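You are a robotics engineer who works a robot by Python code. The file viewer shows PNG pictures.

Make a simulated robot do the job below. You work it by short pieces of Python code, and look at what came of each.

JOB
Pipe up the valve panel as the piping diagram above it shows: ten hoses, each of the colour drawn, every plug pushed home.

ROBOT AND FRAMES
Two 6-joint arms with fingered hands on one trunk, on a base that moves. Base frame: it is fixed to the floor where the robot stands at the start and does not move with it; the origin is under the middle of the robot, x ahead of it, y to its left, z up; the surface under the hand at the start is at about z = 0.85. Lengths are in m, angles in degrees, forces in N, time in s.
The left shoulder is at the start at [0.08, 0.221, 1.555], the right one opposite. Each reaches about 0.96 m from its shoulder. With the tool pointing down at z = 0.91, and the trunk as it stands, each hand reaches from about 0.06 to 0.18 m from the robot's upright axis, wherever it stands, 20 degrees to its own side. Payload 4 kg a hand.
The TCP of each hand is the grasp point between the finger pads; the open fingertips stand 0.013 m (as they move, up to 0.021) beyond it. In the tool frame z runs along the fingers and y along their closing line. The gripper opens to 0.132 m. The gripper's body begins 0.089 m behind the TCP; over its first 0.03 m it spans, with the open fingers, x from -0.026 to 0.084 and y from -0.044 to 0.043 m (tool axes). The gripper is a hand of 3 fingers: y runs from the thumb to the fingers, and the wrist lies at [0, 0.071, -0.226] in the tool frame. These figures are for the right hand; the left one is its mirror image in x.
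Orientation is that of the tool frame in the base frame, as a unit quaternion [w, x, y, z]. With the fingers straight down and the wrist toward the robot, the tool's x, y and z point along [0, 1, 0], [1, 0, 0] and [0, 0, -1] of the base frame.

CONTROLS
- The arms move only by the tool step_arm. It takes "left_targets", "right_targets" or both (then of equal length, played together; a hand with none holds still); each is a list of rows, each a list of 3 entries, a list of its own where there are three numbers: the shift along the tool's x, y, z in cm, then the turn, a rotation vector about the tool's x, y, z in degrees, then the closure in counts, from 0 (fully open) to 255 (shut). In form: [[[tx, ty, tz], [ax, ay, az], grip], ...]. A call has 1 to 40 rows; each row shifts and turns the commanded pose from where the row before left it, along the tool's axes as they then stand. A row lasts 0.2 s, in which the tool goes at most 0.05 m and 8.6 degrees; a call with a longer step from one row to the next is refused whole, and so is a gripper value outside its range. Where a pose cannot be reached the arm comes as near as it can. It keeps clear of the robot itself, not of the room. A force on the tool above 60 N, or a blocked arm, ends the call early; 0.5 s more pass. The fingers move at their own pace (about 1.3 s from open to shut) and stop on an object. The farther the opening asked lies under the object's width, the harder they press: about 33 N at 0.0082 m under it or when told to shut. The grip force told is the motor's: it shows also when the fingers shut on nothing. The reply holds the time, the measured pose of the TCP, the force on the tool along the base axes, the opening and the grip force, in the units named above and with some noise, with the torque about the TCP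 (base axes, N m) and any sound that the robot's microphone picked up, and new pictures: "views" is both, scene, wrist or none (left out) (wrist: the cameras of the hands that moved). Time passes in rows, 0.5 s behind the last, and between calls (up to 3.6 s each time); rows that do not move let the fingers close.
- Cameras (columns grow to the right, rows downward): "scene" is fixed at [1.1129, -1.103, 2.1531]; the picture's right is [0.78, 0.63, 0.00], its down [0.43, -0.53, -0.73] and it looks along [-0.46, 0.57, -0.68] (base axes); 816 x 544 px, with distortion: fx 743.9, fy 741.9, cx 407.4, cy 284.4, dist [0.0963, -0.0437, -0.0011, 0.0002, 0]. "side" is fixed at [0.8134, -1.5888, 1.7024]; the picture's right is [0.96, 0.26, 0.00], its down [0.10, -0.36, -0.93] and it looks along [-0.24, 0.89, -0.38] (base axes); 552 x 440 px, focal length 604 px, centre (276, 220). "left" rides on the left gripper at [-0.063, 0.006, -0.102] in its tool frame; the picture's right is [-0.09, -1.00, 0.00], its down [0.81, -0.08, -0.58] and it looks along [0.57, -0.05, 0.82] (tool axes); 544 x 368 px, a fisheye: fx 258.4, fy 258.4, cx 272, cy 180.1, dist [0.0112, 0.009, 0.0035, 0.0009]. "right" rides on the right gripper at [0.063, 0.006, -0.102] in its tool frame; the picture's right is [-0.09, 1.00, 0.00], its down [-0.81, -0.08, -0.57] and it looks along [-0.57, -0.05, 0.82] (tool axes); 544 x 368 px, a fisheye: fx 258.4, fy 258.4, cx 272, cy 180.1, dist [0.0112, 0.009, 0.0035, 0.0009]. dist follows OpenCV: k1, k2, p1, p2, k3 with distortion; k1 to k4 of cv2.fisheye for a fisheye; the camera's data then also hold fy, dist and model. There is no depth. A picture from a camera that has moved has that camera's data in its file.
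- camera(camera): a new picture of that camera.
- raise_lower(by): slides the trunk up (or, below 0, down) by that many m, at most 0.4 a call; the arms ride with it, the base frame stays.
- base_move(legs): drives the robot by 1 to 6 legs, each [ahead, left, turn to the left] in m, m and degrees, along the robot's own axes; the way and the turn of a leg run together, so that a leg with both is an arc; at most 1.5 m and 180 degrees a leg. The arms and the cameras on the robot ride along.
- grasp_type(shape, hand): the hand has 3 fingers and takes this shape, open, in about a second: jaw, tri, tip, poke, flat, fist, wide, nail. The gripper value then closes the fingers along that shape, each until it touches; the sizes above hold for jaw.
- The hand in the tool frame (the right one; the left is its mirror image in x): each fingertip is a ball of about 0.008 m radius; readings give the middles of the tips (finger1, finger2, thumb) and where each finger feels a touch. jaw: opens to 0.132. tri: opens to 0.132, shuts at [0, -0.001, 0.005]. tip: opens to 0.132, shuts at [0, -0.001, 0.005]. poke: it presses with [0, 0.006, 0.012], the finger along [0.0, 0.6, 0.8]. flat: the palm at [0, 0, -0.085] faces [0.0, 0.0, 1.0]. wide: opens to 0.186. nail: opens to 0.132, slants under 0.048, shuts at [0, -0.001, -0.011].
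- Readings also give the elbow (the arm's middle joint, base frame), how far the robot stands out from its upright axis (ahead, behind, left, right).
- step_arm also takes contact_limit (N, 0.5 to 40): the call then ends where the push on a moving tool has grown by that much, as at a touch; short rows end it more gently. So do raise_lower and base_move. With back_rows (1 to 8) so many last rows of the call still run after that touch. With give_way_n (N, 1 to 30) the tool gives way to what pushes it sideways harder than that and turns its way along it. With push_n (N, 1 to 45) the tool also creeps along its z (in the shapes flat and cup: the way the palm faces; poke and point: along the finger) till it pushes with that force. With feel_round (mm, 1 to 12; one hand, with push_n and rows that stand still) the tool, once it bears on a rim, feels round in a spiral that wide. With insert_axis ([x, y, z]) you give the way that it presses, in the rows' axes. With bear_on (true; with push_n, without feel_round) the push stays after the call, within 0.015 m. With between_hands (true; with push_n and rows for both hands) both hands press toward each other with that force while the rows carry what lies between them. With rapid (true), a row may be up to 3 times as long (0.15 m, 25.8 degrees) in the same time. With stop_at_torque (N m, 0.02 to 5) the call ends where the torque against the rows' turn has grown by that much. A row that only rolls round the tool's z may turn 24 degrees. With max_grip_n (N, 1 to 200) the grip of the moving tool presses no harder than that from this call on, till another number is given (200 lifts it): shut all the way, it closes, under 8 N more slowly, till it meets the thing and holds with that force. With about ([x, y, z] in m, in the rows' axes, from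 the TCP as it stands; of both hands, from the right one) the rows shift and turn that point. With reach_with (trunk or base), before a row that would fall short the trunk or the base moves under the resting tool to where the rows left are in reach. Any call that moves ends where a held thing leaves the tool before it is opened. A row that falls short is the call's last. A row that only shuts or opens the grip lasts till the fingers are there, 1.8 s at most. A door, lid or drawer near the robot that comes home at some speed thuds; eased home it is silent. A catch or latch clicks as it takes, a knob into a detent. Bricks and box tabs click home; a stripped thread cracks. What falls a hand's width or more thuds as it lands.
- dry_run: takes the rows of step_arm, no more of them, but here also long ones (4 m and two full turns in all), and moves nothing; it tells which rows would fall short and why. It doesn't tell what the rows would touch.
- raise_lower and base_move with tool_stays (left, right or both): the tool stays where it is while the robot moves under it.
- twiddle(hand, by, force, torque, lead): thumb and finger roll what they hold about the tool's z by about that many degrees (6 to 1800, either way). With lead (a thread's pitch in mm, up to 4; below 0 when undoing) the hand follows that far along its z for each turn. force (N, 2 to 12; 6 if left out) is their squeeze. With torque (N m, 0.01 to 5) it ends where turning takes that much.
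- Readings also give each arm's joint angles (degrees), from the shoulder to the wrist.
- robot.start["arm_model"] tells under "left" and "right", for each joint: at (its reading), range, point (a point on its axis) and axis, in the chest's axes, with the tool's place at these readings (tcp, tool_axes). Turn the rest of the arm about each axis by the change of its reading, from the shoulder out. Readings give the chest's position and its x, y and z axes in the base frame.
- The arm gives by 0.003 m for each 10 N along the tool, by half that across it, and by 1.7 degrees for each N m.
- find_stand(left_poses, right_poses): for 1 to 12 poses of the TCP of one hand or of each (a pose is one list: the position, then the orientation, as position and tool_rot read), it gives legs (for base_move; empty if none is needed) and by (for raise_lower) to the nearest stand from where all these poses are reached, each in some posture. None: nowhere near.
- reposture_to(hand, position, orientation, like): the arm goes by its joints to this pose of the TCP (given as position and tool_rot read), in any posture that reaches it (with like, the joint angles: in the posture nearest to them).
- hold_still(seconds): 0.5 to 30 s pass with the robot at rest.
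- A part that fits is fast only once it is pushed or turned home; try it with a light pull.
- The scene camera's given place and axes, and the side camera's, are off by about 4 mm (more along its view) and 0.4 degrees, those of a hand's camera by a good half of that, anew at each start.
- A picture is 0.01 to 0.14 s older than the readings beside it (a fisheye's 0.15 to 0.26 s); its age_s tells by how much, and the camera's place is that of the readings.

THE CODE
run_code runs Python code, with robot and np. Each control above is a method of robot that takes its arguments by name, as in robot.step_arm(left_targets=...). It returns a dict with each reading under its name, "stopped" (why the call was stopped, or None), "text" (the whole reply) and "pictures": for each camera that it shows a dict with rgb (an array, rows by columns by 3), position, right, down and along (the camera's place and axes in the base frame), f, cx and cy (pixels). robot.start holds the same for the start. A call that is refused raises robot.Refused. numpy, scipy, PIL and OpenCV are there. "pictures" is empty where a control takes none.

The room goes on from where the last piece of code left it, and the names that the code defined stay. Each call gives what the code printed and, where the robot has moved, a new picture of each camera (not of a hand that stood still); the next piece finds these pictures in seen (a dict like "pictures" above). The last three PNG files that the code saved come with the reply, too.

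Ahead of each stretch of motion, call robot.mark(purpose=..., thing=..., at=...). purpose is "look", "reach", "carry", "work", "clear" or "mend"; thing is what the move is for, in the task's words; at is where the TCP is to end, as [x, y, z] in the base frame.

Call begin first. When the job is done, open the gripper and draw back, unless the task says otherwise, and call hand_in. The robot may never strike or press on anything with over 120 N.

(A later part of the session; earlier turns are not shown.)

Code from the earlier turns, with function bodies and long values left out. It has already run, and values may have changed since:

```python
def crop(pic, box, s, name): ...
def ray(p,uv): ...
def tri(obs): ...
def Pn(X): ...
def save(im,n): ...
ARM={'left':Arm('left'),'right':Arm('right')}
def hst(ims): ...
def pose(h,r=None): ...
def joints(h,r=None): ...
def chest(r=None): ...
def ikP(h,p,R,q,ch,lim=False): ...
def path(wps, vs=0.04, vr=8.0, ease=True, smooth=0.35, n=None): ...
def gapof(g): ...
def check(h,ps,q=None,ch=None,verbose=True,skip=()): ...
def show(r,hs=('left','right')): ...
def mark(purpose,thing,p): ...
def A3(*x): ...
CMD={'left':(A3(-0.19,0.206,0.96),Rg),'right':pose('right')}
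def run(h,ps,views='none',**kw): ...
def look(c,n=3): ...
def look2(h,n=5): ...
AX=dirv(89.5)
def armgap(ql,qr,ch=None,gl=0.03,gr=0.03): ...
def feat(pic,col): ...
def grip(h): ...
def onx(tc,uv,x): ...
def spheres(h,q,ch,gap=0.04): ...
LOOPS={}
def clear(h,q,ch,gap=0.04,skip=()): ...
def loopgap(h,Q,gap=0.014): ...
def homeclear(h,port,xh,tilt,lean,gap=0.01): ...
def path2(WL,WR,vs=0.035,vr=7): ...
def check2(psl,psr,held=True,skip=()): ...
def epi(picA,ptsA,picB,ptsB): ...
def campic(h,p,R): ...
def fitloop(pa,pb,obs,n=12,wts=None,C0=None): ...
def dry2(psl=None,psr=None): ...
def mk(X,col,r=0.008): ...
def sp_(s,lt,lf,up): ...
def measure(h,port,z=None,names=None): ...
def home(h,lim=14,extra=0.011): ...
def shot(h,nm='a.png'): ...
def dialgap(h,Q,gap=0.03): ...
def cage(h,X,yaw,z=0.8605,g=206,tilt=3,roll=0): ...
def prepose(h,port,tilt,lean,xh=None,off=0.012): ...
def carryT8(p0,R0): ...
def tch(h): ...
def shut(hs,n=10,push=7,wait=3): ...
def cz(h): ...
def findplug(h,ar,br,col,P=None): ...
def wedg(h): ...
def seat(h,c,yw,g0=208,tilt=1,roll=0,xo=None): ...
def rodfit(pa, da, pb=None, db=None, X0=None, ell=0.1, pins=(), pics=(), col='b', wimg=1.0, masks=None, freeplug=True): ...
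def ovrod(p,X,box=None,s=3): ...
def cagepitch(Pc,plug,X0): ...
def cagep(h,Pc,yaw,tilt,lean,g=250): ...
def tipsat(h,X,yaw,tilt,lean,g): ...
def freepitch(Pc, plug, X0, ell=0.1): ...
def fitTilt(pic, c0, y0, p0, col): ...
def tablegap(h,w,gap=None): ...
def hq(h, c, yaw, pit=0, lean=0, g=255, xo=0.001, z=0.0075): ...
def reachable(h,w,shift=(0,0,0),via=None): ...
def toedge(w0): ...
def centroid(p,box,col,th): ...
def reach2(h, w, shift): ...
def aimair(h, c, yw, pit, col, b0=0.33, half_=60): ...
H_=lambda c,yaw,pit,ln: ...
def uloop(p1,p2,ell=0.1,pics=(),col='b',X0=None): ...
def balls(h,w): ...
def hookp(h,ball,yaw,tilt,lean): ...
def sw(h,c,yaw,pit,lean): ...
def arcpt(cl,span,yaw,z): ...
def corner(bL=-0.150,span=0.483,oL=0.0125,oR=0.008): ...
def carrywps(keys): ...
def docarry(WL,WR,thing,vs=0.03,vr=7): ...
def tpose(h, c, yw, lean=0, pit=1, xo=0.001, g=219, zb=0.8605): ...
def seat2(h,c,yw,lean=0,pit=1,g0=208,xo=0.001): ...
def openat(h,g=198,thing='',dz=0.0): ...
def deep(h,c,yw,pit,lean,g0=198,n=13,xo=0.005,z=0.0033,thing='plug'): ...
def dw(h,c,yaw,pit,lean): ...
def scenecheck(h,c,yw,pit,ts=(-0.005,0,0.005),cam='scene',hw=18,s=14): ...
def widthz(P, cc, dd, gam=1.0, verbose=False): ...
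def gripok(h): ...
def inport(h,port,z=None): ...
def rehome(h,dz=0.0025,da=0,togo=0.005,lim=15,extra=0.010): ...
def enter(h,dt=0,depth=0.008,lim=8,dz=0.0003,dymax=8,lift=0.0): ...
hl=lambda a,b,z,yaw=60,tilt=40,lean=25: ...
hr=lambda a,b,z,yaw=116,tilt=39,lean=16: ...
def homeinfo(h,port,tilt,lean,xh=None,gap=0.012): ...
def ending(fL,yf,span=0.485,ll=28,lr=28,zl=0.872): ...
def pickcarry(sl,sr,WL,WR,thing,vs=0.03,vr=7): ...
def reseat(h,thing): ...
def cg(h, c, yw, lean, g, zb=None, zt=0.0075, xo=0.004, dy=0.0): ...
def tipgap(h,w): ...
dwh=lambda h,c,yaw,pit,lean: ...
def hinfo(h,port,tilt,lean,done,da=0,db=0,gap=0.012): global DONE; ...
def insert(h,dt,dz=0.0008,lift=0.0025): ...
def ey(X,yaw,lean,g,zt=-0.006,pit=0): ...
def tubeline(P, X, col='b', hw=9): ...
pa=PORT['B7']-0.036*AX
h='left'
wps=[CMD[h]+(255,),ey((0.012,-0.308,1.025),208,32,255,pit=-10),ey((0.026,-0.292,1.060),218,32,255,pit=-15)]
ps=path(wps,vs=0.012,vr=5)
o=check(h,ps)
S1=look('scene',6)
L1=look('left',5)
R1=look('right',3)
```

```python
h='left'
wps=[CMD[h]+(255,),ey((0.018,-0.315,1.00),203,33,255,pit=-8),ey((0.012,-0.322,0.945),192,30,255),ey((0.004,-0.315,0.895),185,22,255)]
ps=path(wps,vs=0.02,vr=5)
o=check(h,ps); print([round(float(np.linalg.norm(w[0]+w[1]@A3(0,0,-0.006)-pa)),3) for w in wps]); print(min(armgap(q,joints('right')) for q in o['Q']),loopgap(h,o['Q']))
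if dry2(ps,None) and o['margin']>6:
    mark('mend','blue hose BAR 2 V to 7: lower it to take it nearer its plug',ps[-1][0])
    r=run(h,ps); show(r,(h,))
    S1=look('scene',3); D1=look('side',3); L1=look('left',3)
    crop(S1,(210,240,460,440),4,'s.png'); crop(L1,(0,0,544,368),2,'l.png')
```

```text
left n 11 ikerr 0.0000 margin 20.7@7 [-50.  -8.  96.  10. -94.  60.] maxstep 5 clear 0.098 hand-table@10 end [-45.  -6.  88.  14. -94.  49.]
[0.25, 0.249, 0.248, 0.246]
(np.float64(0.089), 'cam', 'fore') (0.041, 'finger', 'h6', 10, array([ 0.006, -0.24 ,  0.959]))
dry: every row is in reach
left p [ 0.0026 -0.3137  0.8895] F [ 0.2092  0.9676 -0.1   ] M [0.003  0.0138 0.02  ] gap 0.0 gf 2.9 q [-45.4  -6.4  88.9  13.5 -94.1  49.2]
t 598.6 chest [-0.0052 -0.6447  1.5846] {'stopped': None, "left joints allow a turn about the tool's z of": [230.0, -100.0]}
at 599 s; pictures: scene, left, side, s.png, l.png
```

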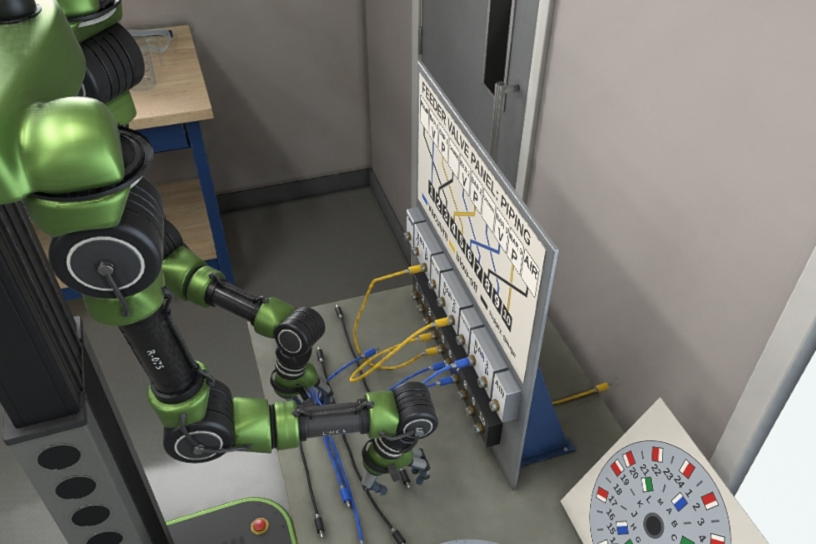

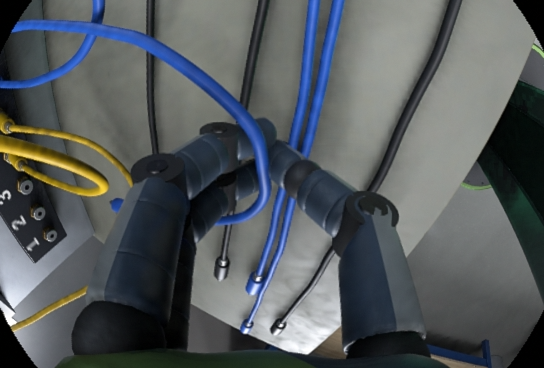

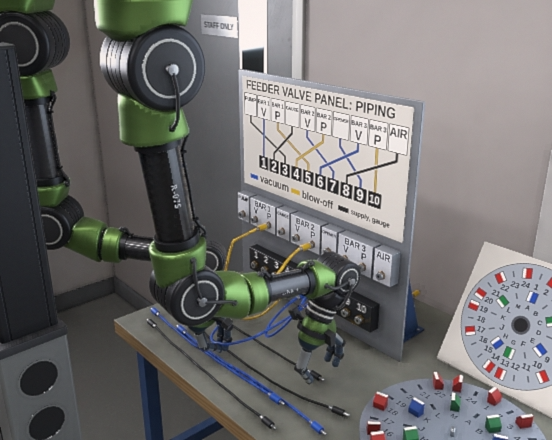

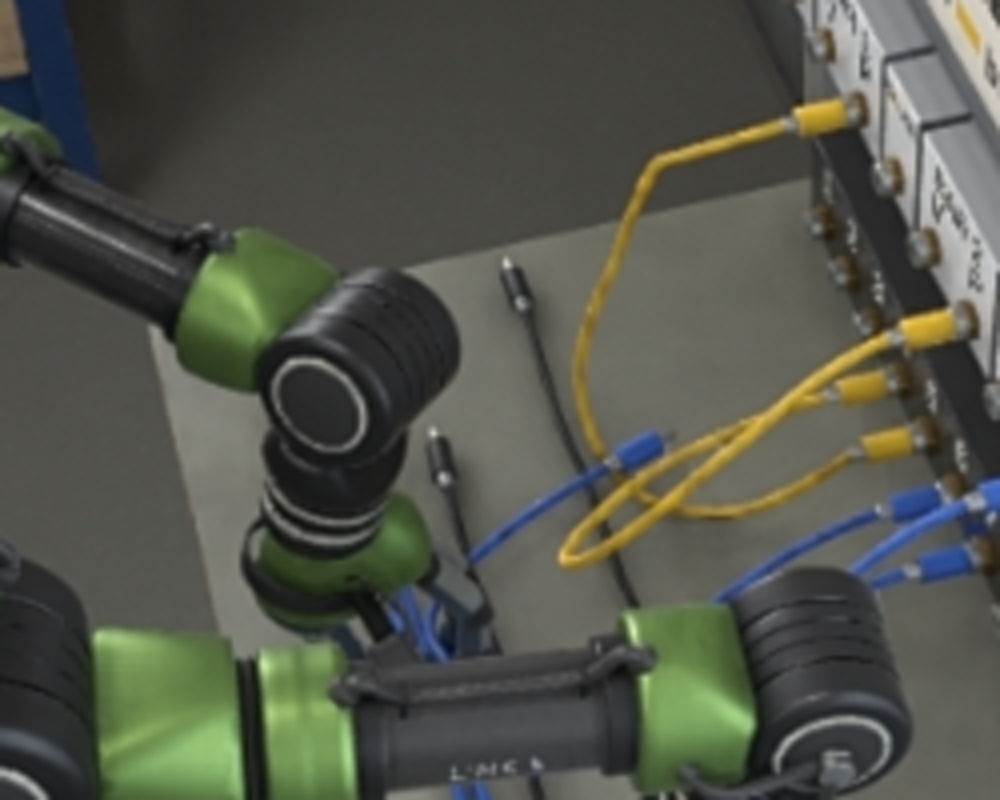

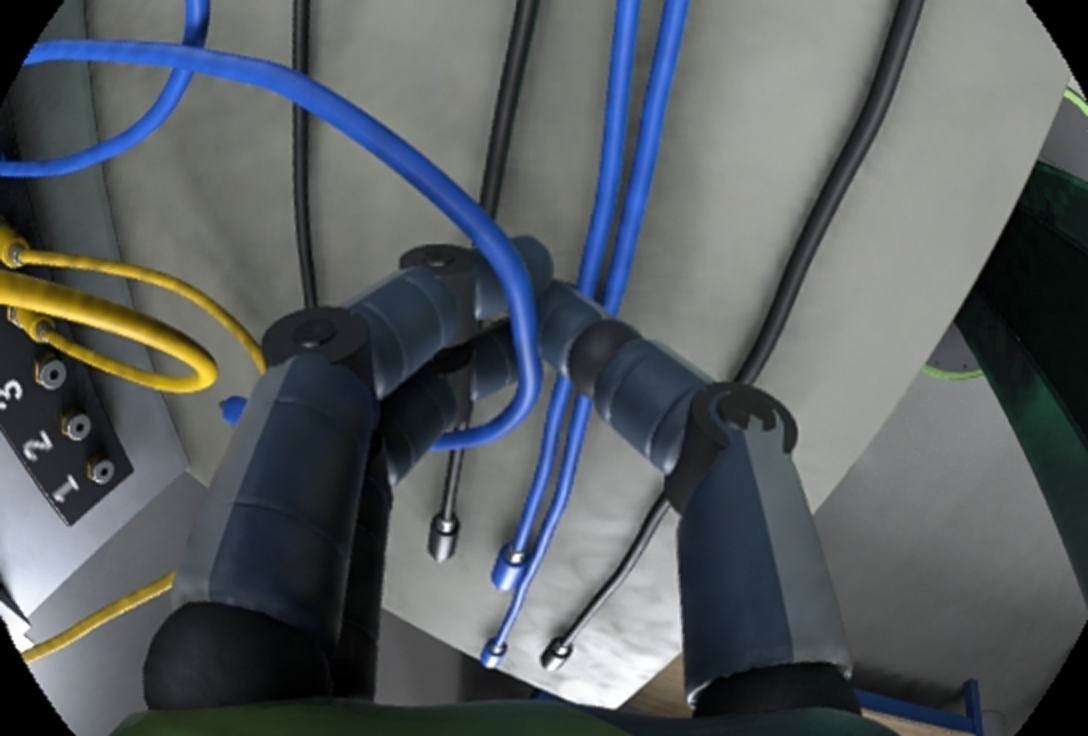

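```python
S1=look('scene',6); L1=look('left',5); D1=look('side',4)
crop(S1,(320,325,400,395),11,'s.png'); crop(L1,(85,165,165,245),9,'l.png')
Xe=pose('left')[0]+pose('left')[1]@A3(0,0,-0.008)
X0=np.array([pa,[0.058,-0.15,0.92],[0.045,-0.25,0.905],Xe,[-0.05,-0.30,0.87],[-0.085,-0.24,0.865],[-0.10,-0.18,0.87],[-0.11,-0.14,0.87]])
X5=rodfit(pa,-AX,None,None,X0,ell=0.1,pins=[Xe],pics=[S1,L1],col='b',wimg=2); print(np.round(X5[12:],3))
save(hst([ovrod(S1,X5,s=5),ovrod(L1,X5,box=(60,0,330,260),s=3)]),'o.png')
```

```text
[[ 0.021 -0.307  0.904]
 [ 0.005 -0.315  0.896]
 [-0.012 -0.31   0.886]
 [-0.025 -0.298  0.878]
 [-0.039 -0.284  0.877]
 [-0.054 -0.27   0.875]
 [-0.067 -0.255  0.873]
 [-0.077 -0.238  0.869]
 [-0.087 -0.221  0.866]
 [-0.095 -0.203  0.864]
 [-0.101 -0.184  0.861]
 [-0.106 -0.167  0.859]
 [-0.112 -0.15   0.857]]
at 599 s; pictures: s.png, l.png, o.png
```

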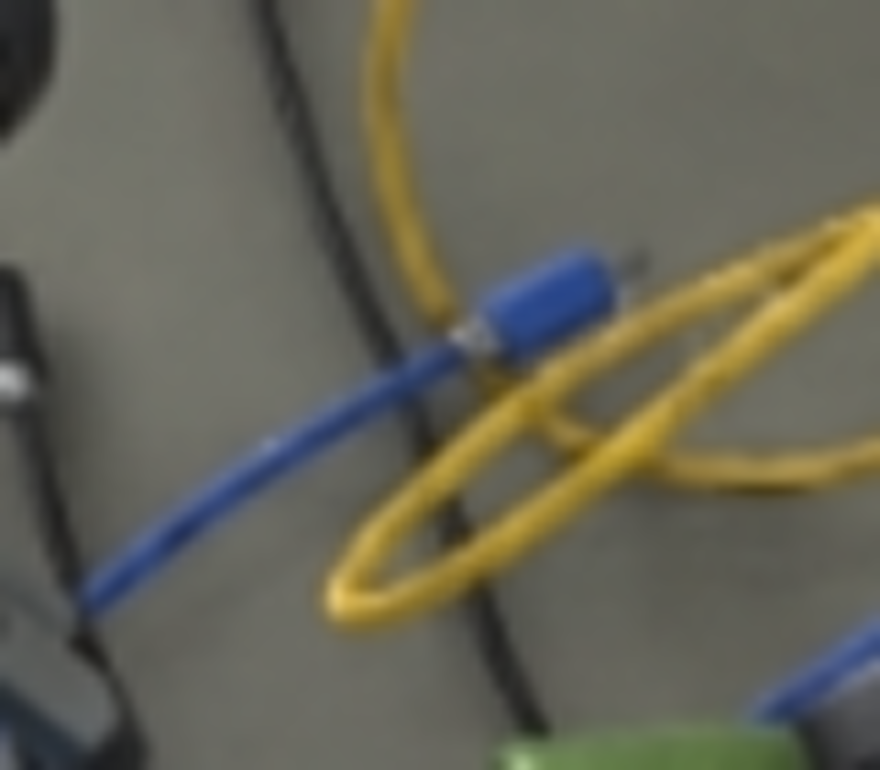

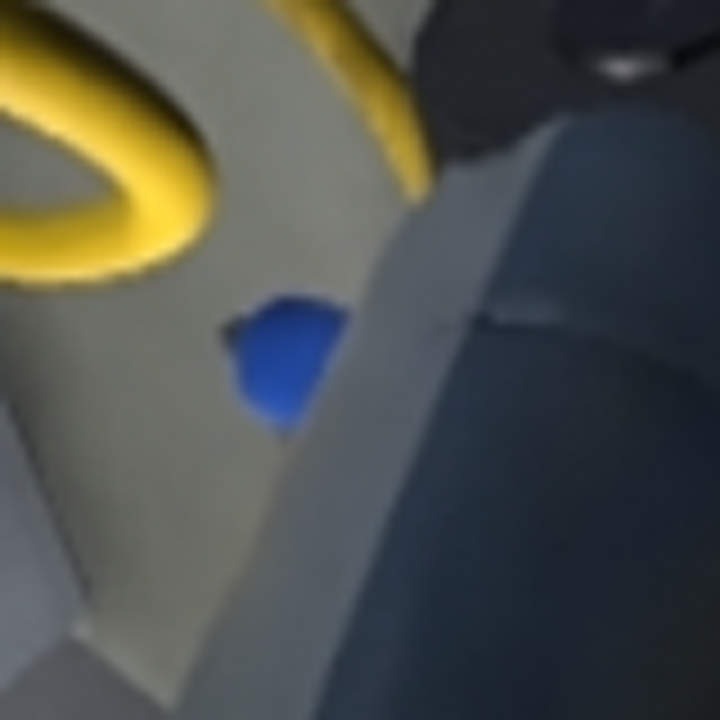

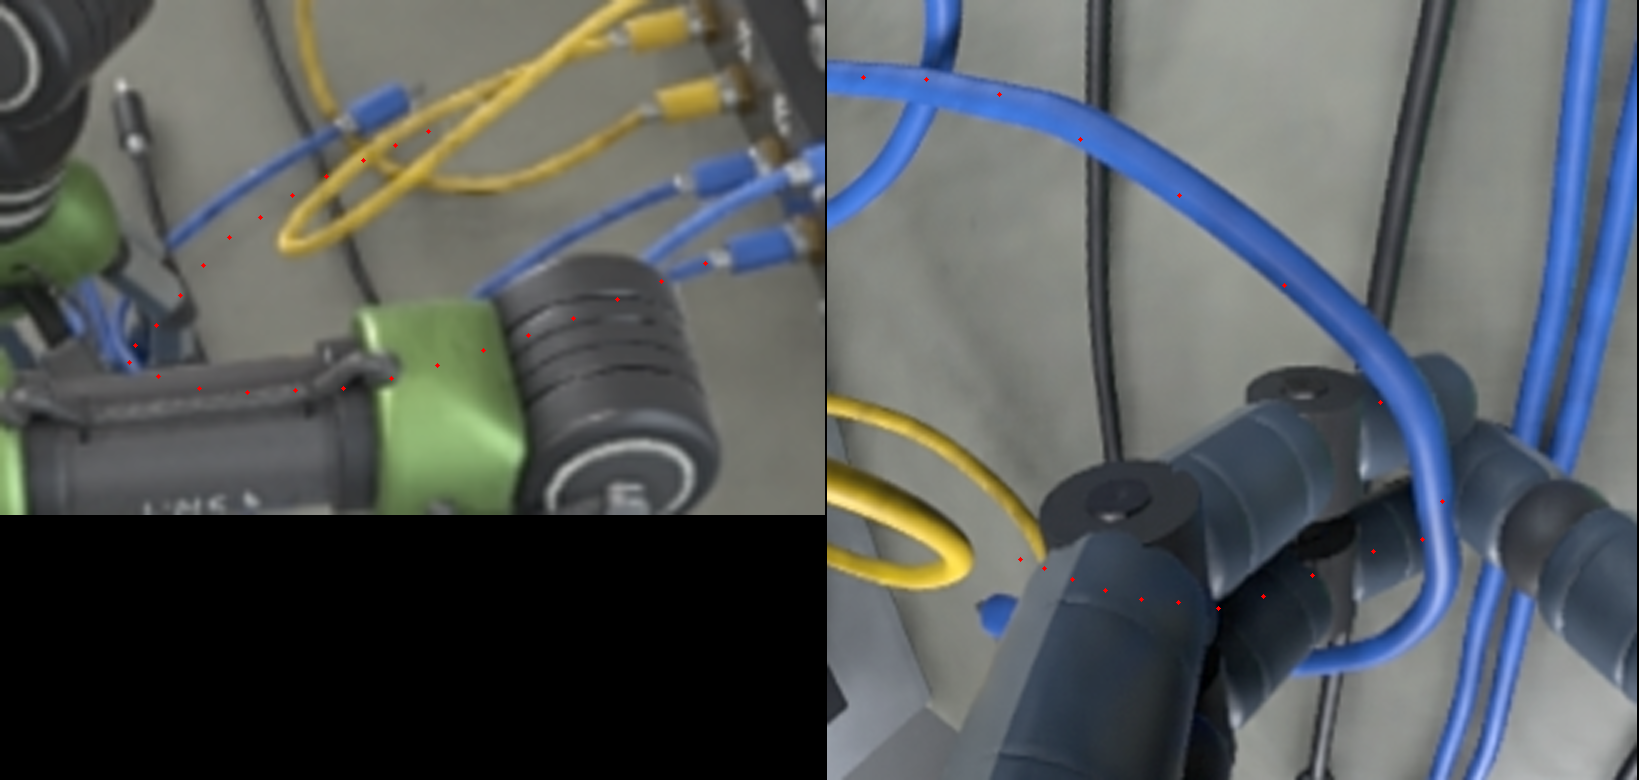

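```python
X,e=tri([(S1,(320+640/11-0.5,325+262/11-0.5)),(L1,(85+230/9-0.5,165+333/9-0.5))]); print(Pn(X),e)
def onz(p,uv,z):
    d=ray(p,uv); t=(z-p['position'][2])/d[2]; return Pn(p['position']+t*d)
for uv in [(640,262),(550,305),(470,340),(270,460),(90,600)]:
    print(uv,[np.round(onz(S1,(320+uv[0]/11-0.5,325+uv[1]/11-0.5),z),3) for z in (0.86,0.875,0.89)])
```

```text
[-0.1173 -0.1507  0.8799] [array([0.1, 0.1]), array([0. , 0.3])]
(640, 262) [array([-0.135, -0.146,  0.86 ]), array([-0.122, -0.15 ,  0.875]), array([-0.109, -0.153,  0.89 ])]
(550, 305) [array([-0.13 , -0.168,  0.86 ]), array([-0.117, -0.171,  0.875]), array([-0.104, -0.174,  0.89 ])]
(470, 340) [array([-0.126, -0.186,  0.86 ]), array([-0.113, -0.189,  0.875]), array([-0.1  , -0.192,  0.89 ])]
(270, 460) [array([-0.107, -0.234,  0.86 ]), array([-0.095, -0.237,  0.875]), array([-0.082, -0.239,  0.89 ])]
(90, 600) [array([-0.083, -0.278,  0.86 ]), array([-0.071, -0.28 ,  0.875]), array([-0.058, -0.282,  0.89 ])]
at 599 s; pictures: none, as the robot has not moved
```

```python
h='left'
wps=[CMD[h]+(255,),ey((-0.002,-0.312,0.880),180,17,240),ey((-0.018,-0.308,0.878),168,14,190),ey((-0.045,-0.292,0.884),145,14,170)]
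ps=path(wps,vs=0.008,vr=4)
o=check(h,ps); print(loopgap(h,o['Q'],0.04))
print([round(float((p+np.array([[0.012,gapof(g)/2+.0075,0.005],[-0.012,gapof(g)/2+.0075,0.005],[0,-gapof(g)/2-.0075,0.004]])@R.T)[:,2].min()),4) for p,R,g in ps])
if dry2(ps,None) and o['margin']>6:
    mark('mend','blue hose BAR 2 V to 7: set the bend down and move toward its plug',ps[-1][0])
    r=run(h,ps); show(r,(h,))
    S1=look('scene',4); D1=look('side',3); L1=look('left',4)
    crop(S1,(270,290,440,430),6,'s.png'); crop(L1,(0,0,544,368),2,'l.png')
```

```text
left n 13 ikerr 0.0000 margin 8.6@12 [ -34.   -3.   83.   -1. -106.   -2.] maxstep 5 clear 0.087 hand-table@3 end [ -34.   -3.   83.   -1. -106.   -2.]
(0.014, 'finger', 'h6', 12, array([-0.02 , -0.234,  0.93 ]))
[0.8802, 0.8746, 0.8685, 0.8655, 0.864, 0.8628, 0.8631, 0.8639, 0.8647, 0.8655, 0.8663, 0.8669, 0.8672]
dry: every row is in reach
left p [-0.0455 -0.2909  0.8795] F [ 0.5529 -0.1195 -0.2   ] M [-0.0163  0.0252  0.01  ] gap 0.0433 gf 0.0 q [ -34.4   -3.7   84.4   -0.9 -106.5   -1.4]
t 601.8 chest [-0.0053 -0.6445  1.5846] {'stopped': None, "left joints allow a turn about the tool's z of": [160.0, -170.0]}
at 602 s; pictures: scene, left, side, s.png, l.png
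```

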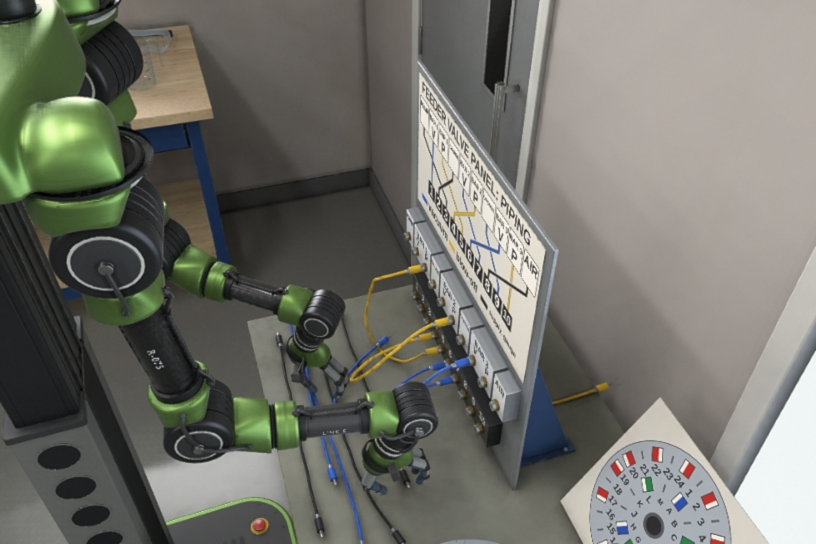

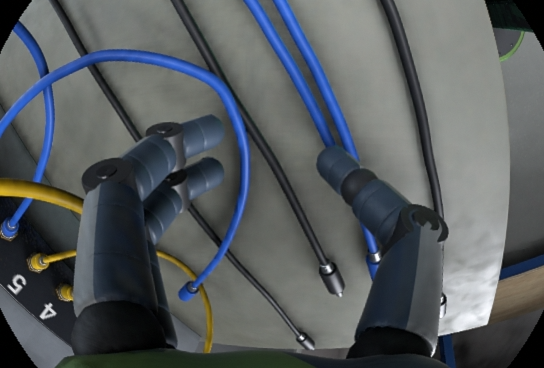

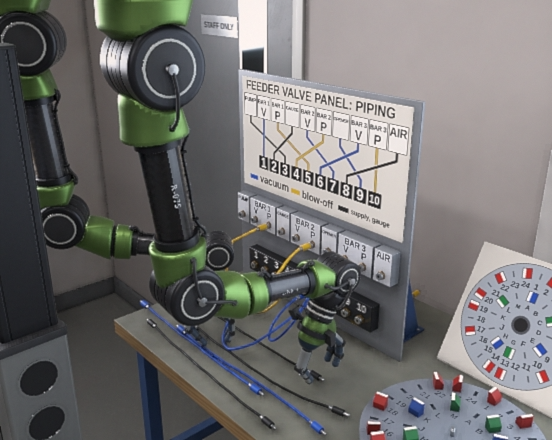

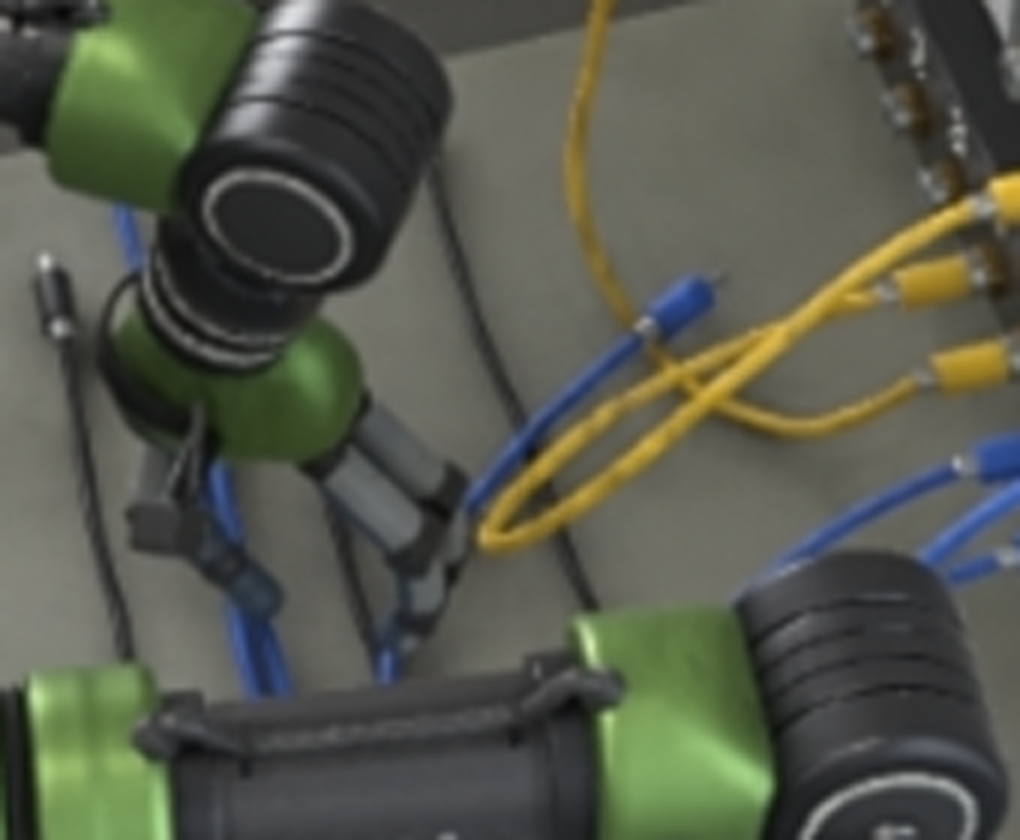

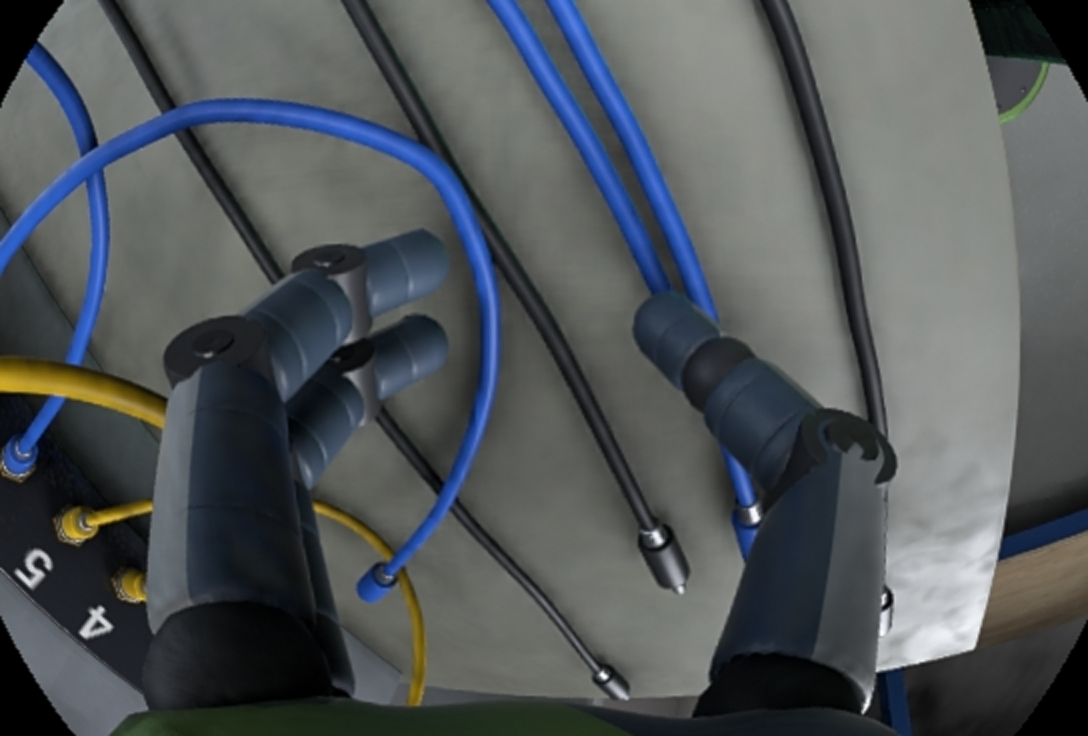

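```python
def tri2(p1,uv1,p2,curve):
    # point uv1 in p1 against a polyline in p2
    C=np.array(curve,float); s=np.linspace(0,len(C)-1,200); Q=np.c_[np.interp(s,range(len(C)),C[:,0]),np.interp(s,range(len(C)),C[:,1])]
    o=[tri([(p1,uv1),(p2,q)]) for q in Q]; i=int(np.argmin([np.linalg.norm(x[1][1]) for x in o])); return Pn(o[i][0]),o[i][1]
sc=lambda x,y:(270+x/6-0.5,290+y/6-0.5); lc=lambda x,y:(x/2-0.25,y/2-0.25)
X,e=tri([(S1,sc(680,305)),(L1,lc(374,586))]); print('plug',Pn(X),e)
X,e=tri([(S1,sc(648,327)),(L1,lc(386,572))]); print('ferrule',Pn(X),e)
cv=[lc(*q) for q in [(390,568),(420,540),(447,503),(468,460),(484,405),(490,340),(487,275),(468,215)]]
for q in [(615,355),(570,395),(520,443),(480,495)]: print(q,tri2(S1,sc(*q),L1,cv))
cy=[lc(*q) for q in [(316,508),(350,520),(385,550),(408,592),(418,640),(416,700)]]
for q in [(790,430),(740,412),(690,380),(655,350),(620,305),(595,255)]: print('y',q,tri2(S1,sc(*q),L1,cy))
```

```text
plug [-0.1455 -0.1305  0.8725] [array([-0.2, -0.4]), array([-0.3, -1. ])]
ferrule [-0.1393 -0.1449  0.8699] [array([0., 0.]), array([0. , 0.1])]
(615, 355) (array([-0.1325, -0.1604,  0.8666]), [array([ 0., -0.]), array([-0. , -0.1])])
(570, 395) (array([-0.1234, -0.1813,  0.8608]), [array([0., 0.]), array([-0.,  0.])])
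(520, 443) (array([-0.1086, -0.2054,  0.8578]), [array([0. , 0.1]), array([0. , 0.1])])
(480, 495) (array([-0.0923, -0.2259,  0.8539]), [array([ 0. , -0.1]), array([-0. , -0.2])])
y (790, 430) (array([-0.1025, -0.1012,  0.8443]), [array([-0.7, -3. ]), array([-1. , -6.5])])
y (740, 412) (array([-0.0982, -0.1214,  0.8587]), [array([-0.2, -0.7]), array([-0.3, -1.7])])
y (690, 380) (array([-0.1192, -0.1345,  0.8569]), [array([0., 0.]), array([0. , 0.1])])
y (655, 350) (array([-0.1347, -0.1437,  0.861 ]), [array([0., 0.]), array([0. , 0.1])])
y (620, 305) (array([-0.1505, -0.1528,  0.8738]), [array([ 0., -0.]), array([-0., -0.])])
y (595, 255) (array([-0.1626, -0.1586,  0.892 ]), [array([-0., -0.]), array([-0.1, -0.1])])
at 602 s; pictures: none, as the robot has not moved
```

```python
print(np.round(LOOPS['h3'][::max(1,len(LOOPS['h3'])//14)],3)); print(np.round(LOOPS['h6'][::2],3))
save(hst([ovrod(S1,LOOPS['h3'],s=5),ovrod(D1,LOOPS['h3'],s=5)]),'o.png')
save(hst([ovrod(S1,LOOPS['h6'],s=5),ovrod(L1,LOOPS['h6'],box=(0,100,272,368),s=2)]),'o2.png')
```

```text
[[-0.145 -0.075  1.074]
 [-0.153 -0.099  1.067]
 [-0.165 -0.123  1.06 ]
 [-0.175 -0.141  1.046]
 [-0.176 -0.153  1.023]
 [-0.174 -0.164  0.997]
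 [-0.172 -0.175  0.972]
 [-0.166 -0.183  0.947]
 [-0.156 -0.186  0.923]
 [-0.144 -0.184  0.899]
 [-0.129 -0.175  0.879]
 [-0.113 -0.158  0.866]
 [-0.096 -0.139  0.861]
 [-0.077 -0.122  0.868]
 [-0.059 -0.108  0.883]
 [-0.046 -0.095  0.903]
 [-0.034 -0.082  0.924]]
[[-0.072 -0.078  0.933]
 [-0.072 -0.117  0.926]
 [-0.068 -0.155  0.914]
 [-0.056 -0.192  0.909]
 [-0.034 -0.224  0.919]
 [-0.007 -0.239  0.943]
 [ 0.018 -0.236  0.975]
 [ 0.034 -0.216  1.005]
 [ 0.04  -0.187  1.032]
 [ 0.037 -0.153  1.053]
 [ 0.029 -0.117  1.067]
 [ 0.023 -0.078  1.074]]
at 602 s; pictures: o.png, o2.png
```

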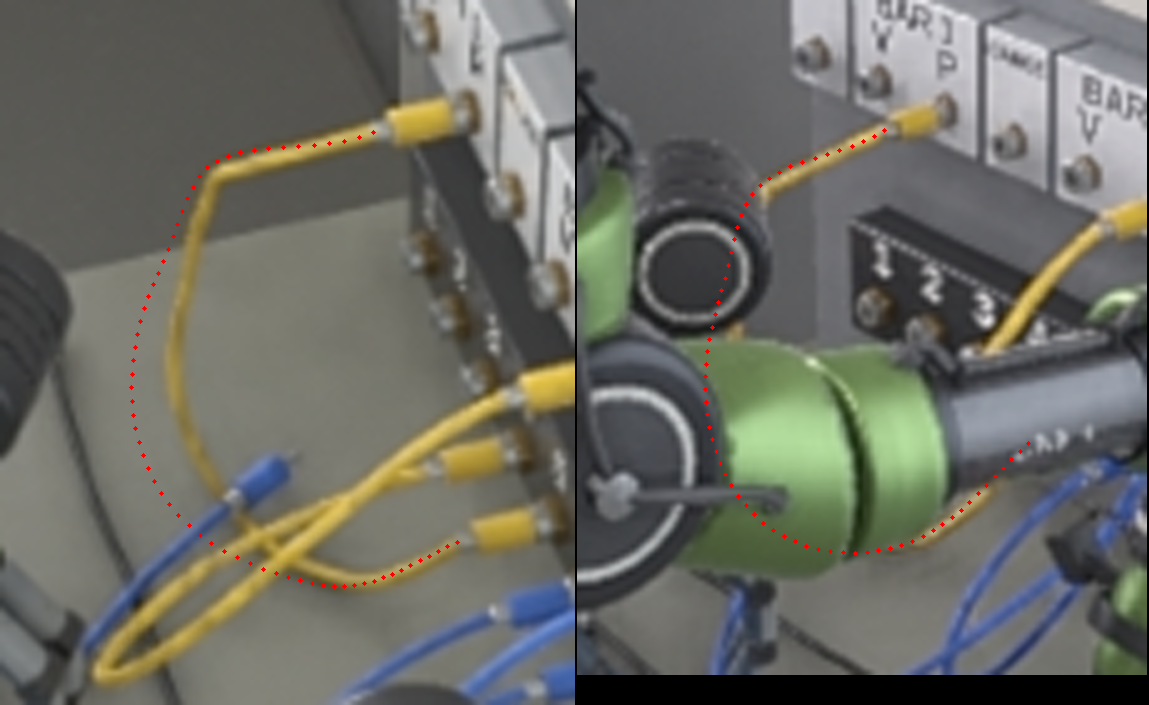

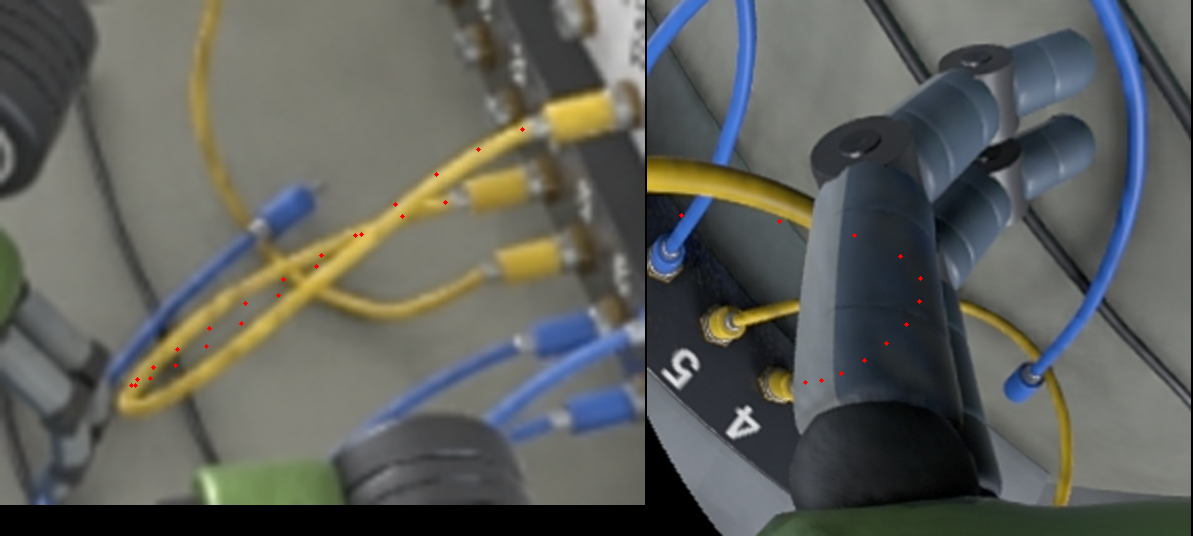

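```python
from scipy.interpolate import PchipInterpolator, CubicSpline
def dens(P,n=48):
    P=np.array(P,float); s=np.r_[0,np.cumsum(np.linalg.norm(np.diff(P,axis=0),axis=1))]; return PchipInterpolator(s,P)(np.linspace(0,s[-1],n))
LOOPS['h3']=dens([[-0.145,-0.075,1.074],[-0.168,-0.135,1.052],[-0.178,-0.152,0.99],[-0.176,-0.162,0.93],[-0.1626,-0.1586,0.892],[-0.1505,-0.1528,0.874],[-0.1347,-0.1437,0.861],[-0.119,-0.1345,0.857],[-0.09,-0.12,0.86],[-0.06,-0.108,0.883],[-0.027,-0.078,0.933]],60)
LOOPS['h6']=dens(LOOPS['h6'],48)
h='left'; q0=joints(h); ch=chest(); Xg=A3(-0.1305,-0.1655,0.8655)
def lowtip(w):
    p,R,g=w; e=gapof(g)/2+0.0075; return np.round((p+np.array([[0.012,e,0.005],[-0.012,e,0.005],[0,-e,0.0037]])@R.T)[:,2],4)
for pit in (10,15,22):
    for ln in (-5,3,10,18):
        w=ey(Xg,114,ln,212,zt=0.001,pit=pit); q,e=ikP(h,w[0],w[1],q0,ch); L_=LOOPS
        res=[]
        for k in ('h3','h6'):
            LOOPS={k:L_[k]}; g_=loopgap(h,[q],gapof(212)); res.append(g_[:2]+(g_[4],))
        LOOPS=L_
        print(pit,ln,'m %.0f'%ARM[h].margin(q),'c %.3f'%clear(h,q,ch,0.02,('table',))[0],res,lowtip(w))
```

```text
10 -5 m 14 c 0.050 [(0.0, 'tip', array([-0.127, -0.139,  0.858])), (0.004, 'finger', array([-0.067, -0.159,  0.913]))] [0.8621 0.8579 0.8645]
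10 3 m 19 c 0.064 [(0.002, 'tip', array([-0.127, -0.139,  0.858])), (0.009, 'finger', array([-0.067, -0.159,  0.913]))] [0.8646 0.8604 0.8619]
10 10 m 23 c 0.066 [(0.003, 'tip', array([-0.127, -0.139,  0.858])), (0.015, 'finger', array([-0.065, -0.168,  0.911]))] [0.8669 0.8627 0.8597]
10 18 m 30 c 0.073 [(0.005, 'tip', array([-0.127, -0.139,  0.858])), (0.022, 'finger', array([-0.065, -0.168,  0.911]))] [0.8695 0.8653 0.8573]
15 -5 m 15 c 0.058 [(0.0, 'tip', array([-0.127, -0.139,  0.858])), (0.003, 'finger', array([-0.065, -0.168,  0.911]))] [0.8632 0.857  0.8645]
15 3 m 20 c 0.068 [(0.002, 'tip', array([-0.127, -0.139,  0.858])), (0.008, 'finger', array([-0.065, -0.168,  0.911]))] [0.8657 0.8595 0.862 ]
15 10 m 25 c 0.071 [(0.004, 'tip', array([-0.127, -0.139,  0.858])), (0.014, 'finger', array([-0.065, -0.168,  0.911]))] [0.8679 0.8617 0.8598]
15 18 m 32 c 0.077 [(0.006, 'tip', array([-0.127, -0.139,  0.858])), (0.021, 'finger', array([-0.065, -0.168,  0.911]))] [0.8705 0.8643 0.8575]
22 -5 m 16 c 0.068 [(0.001, 'tip', array([-0.127, -0.139,  0.858])), (0.002, 'finger', array([-0.062, -0.177,  0.91 ]))] [0.8648 0.8558 0.8645]
22 3 m 22 c 0.072 [(0.003, 'tip', array([-0.127, -0.139,  0.858])), (0.008, 'finger', array([-0.065, -0.168,  0.911]))] [0.8672 0.8582 0.8621]
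22 10 m 28 c 0.077 [(0.005, 'tip', array([-0.127, -0.139,  0.858])), (0.013, 'finger', array([-0.062, -0.177,  0.91 ]))] [0.8693 0.8604 0.86  ]
22 18 m 36 c 0.081 [(0.008, 'tip', array([-0.127, -0.139,  0.858])), (0.02, 'finger', array([-0.062, -0.177,  0.91 ]))] [0.8718 0.8628 0.8578]
at 602 s; pictures: none, as the robot has not moved
```

```python
h='left'; Xg=A3(-0.1300,-0.1665,0.8655)
wps=[CMD[h]+(170,),ey((-0.082,-0.252,0.880),130,20,192,zt=0.001,pit=8),ey((-0.113,-0.205,0.877),119,15,198,zt=0.001,pit=13),ey((-0.1235,-0.181,0.874),115,9,202,zt=0.001,pit=15),ey(Xg+A3(0,0,0.002),114,6,204,zt=0.001,pit=15)]
ps=path(wps,vs=0.014,vr=5)
o=check(h,ps); print(loopgap(h,o['Q'],0.028)); print([lowtip(w).min() for w in ps])
if dry2(ps,None) and o['margin']>6:
    mark('mend','blue hose BAR 2 V to 7: take the tube just behind its plug',ps[-1][0])
    r=run(h,ps); show(r,(h,))
    S1=look('scene',4); L1=look2('left',4)
    crop(S1,(300,290,440,410),7,'s.png'); crop(L1,(120,40,420,280),4,'l.png')
```

```text
left n 14 ikerr 0.0000 margin 9.1@0 [ -34.   -3.   84.   -2. -106.   -3.] maxstep 4 clear 0.069 finger-B4@13 end [-25.   7.  68. -32. -93. -34.]
(0.006, 'tip', 'h3', 13, array([-0.12 , -0.135,  0.857]))
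[np.float64(0.8675), np.float64(0.8677), np.float64(0.8681), np.float64(0.8687), np.float64(0.8693), np.float64(0.8693), np.float64(0.8692), np.float64(0.869), np.float64(0.8689), np.float64(0.8687), np.float64(0.8684), np.float64(0.8667), np.float64(0.864), np.float64(0.8626)]
dry: every row is in reach
left p [-0.1307 -0.1679  0.8691] F [-0.0897 -0.4147  0.1   ] M [-0.0222 -0.0024  0.01  ] gap 0.0272 gf 0.1 q [-25.1   6.   69.5 -32.4 -93.6 -33.6]
t 605.0 chest [-0.0057 -0.6431  1.585 ] {'stopped': None, "left joints allow a turn about the tool's z of": [120.0, -210.0]}
at 605 s; pictures: scene, left, side, s.png, l.png
```

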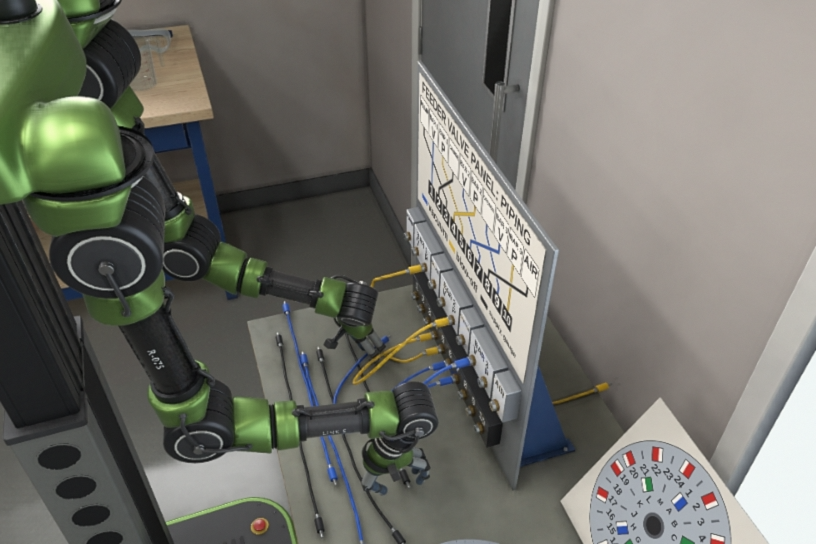

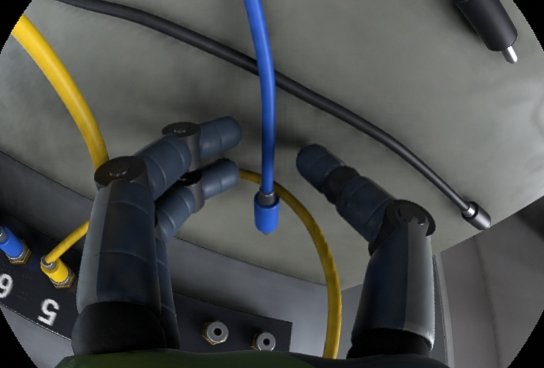

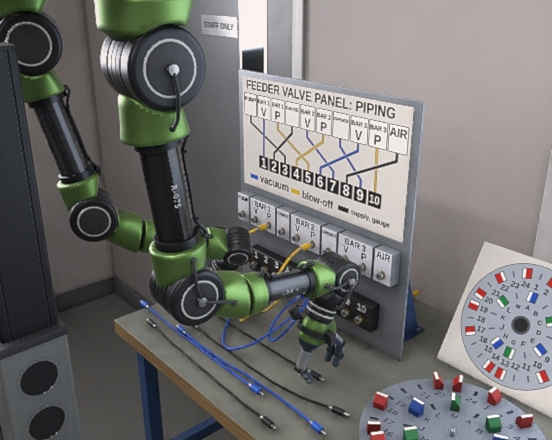

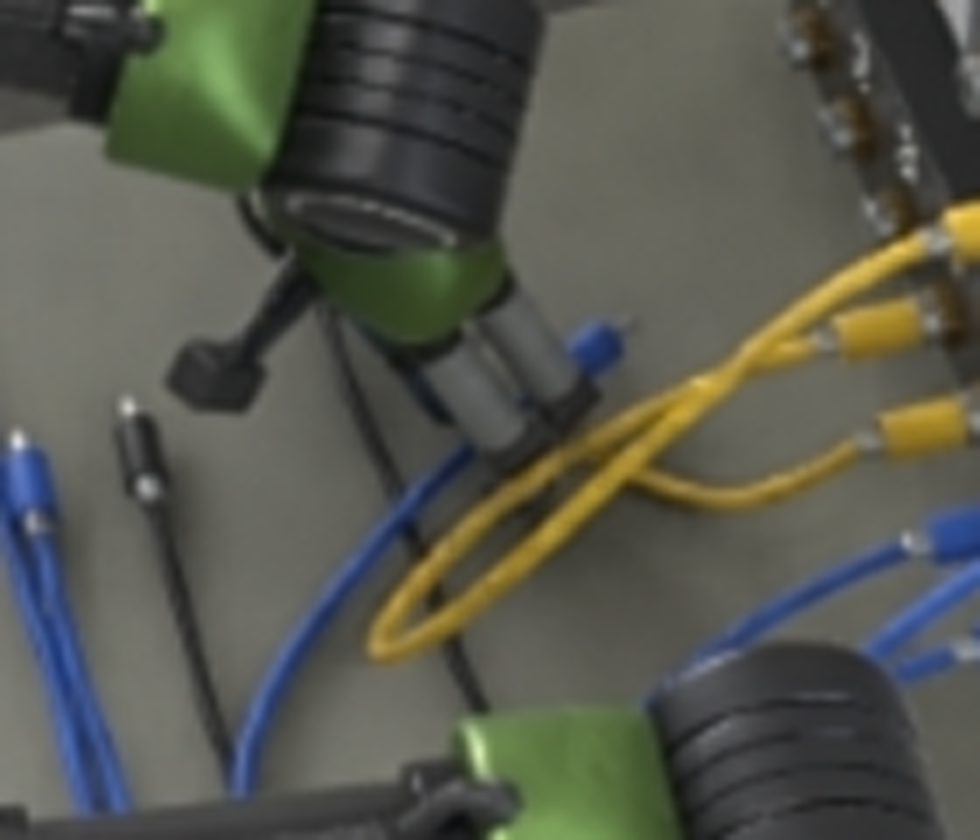

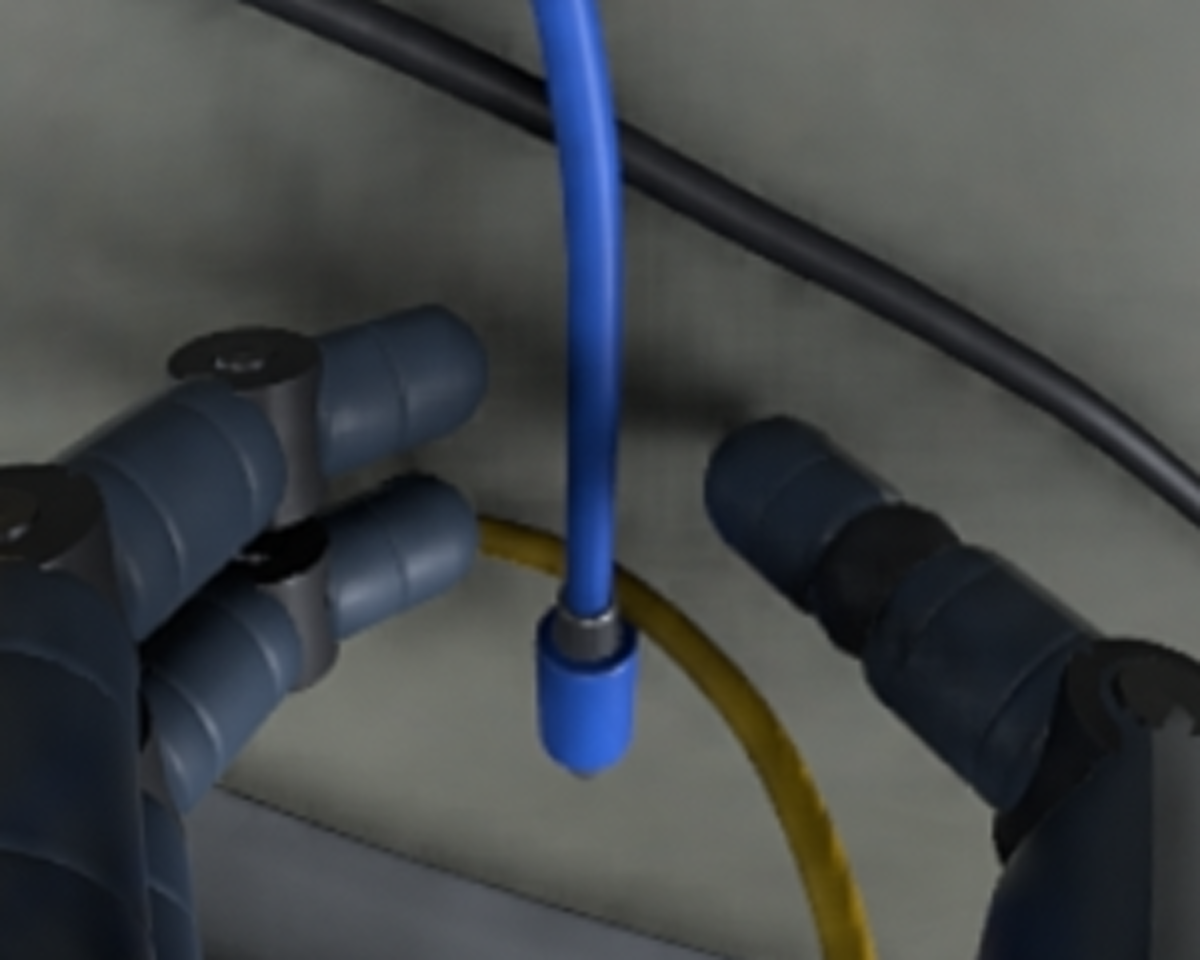

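```python
h='left'; p0,R0=CMD[h]
ps=[(p0+A3(0,0,-0.0015),R0,210),(p0+A3(0,0,-0.003),R0,222),(p0+A3(0,0,-0.003),R0,235),(p0+A3(0,0,-0.003),R0,246),(p0+A3(0,0,-0.003),R0,255),(p0+A3(0,0,-0.003),R0,255),(p0+A3(0,0,-0.003),R0,255)]
mark('mend','blue hose BAR 2 V to 7: close the fingers on the tube behind its plug',ps[-1][0])
r=run(h,ps,max_grip_n=4); show(r,(h,)); print(r.get('left_touch'))
L1=look2('left',4); crop(L1,(120,40,420,280),4,'l.png')
```

```text
left p [-0.1291 -0.1665  0.8687] F [1.6998 0.5006 5.    ] M [-0.0233 -0.0745 -0.01  ] gap 0.0 gf 4.2 q [-25.    6.3  69.  -32.2 -93.2 -33.5]
t 608.0 chest [-0.005  -0.6443  1.5851] {'stopped': None, 'left_mean force': [0.66, -0.66, 2.69], 'left_touch': [[-0.0161, 0.0064, 0.0156], None, None], 'right_mean force': [-0.07, 0.03, 0.06], "left joints allow a turn about the tool's z of": [120.0, -210.0]}
[[-0.0161, 0.0064, 0.0156], None, None]
at 608 s; pictures: scene, left, side, l.png
```

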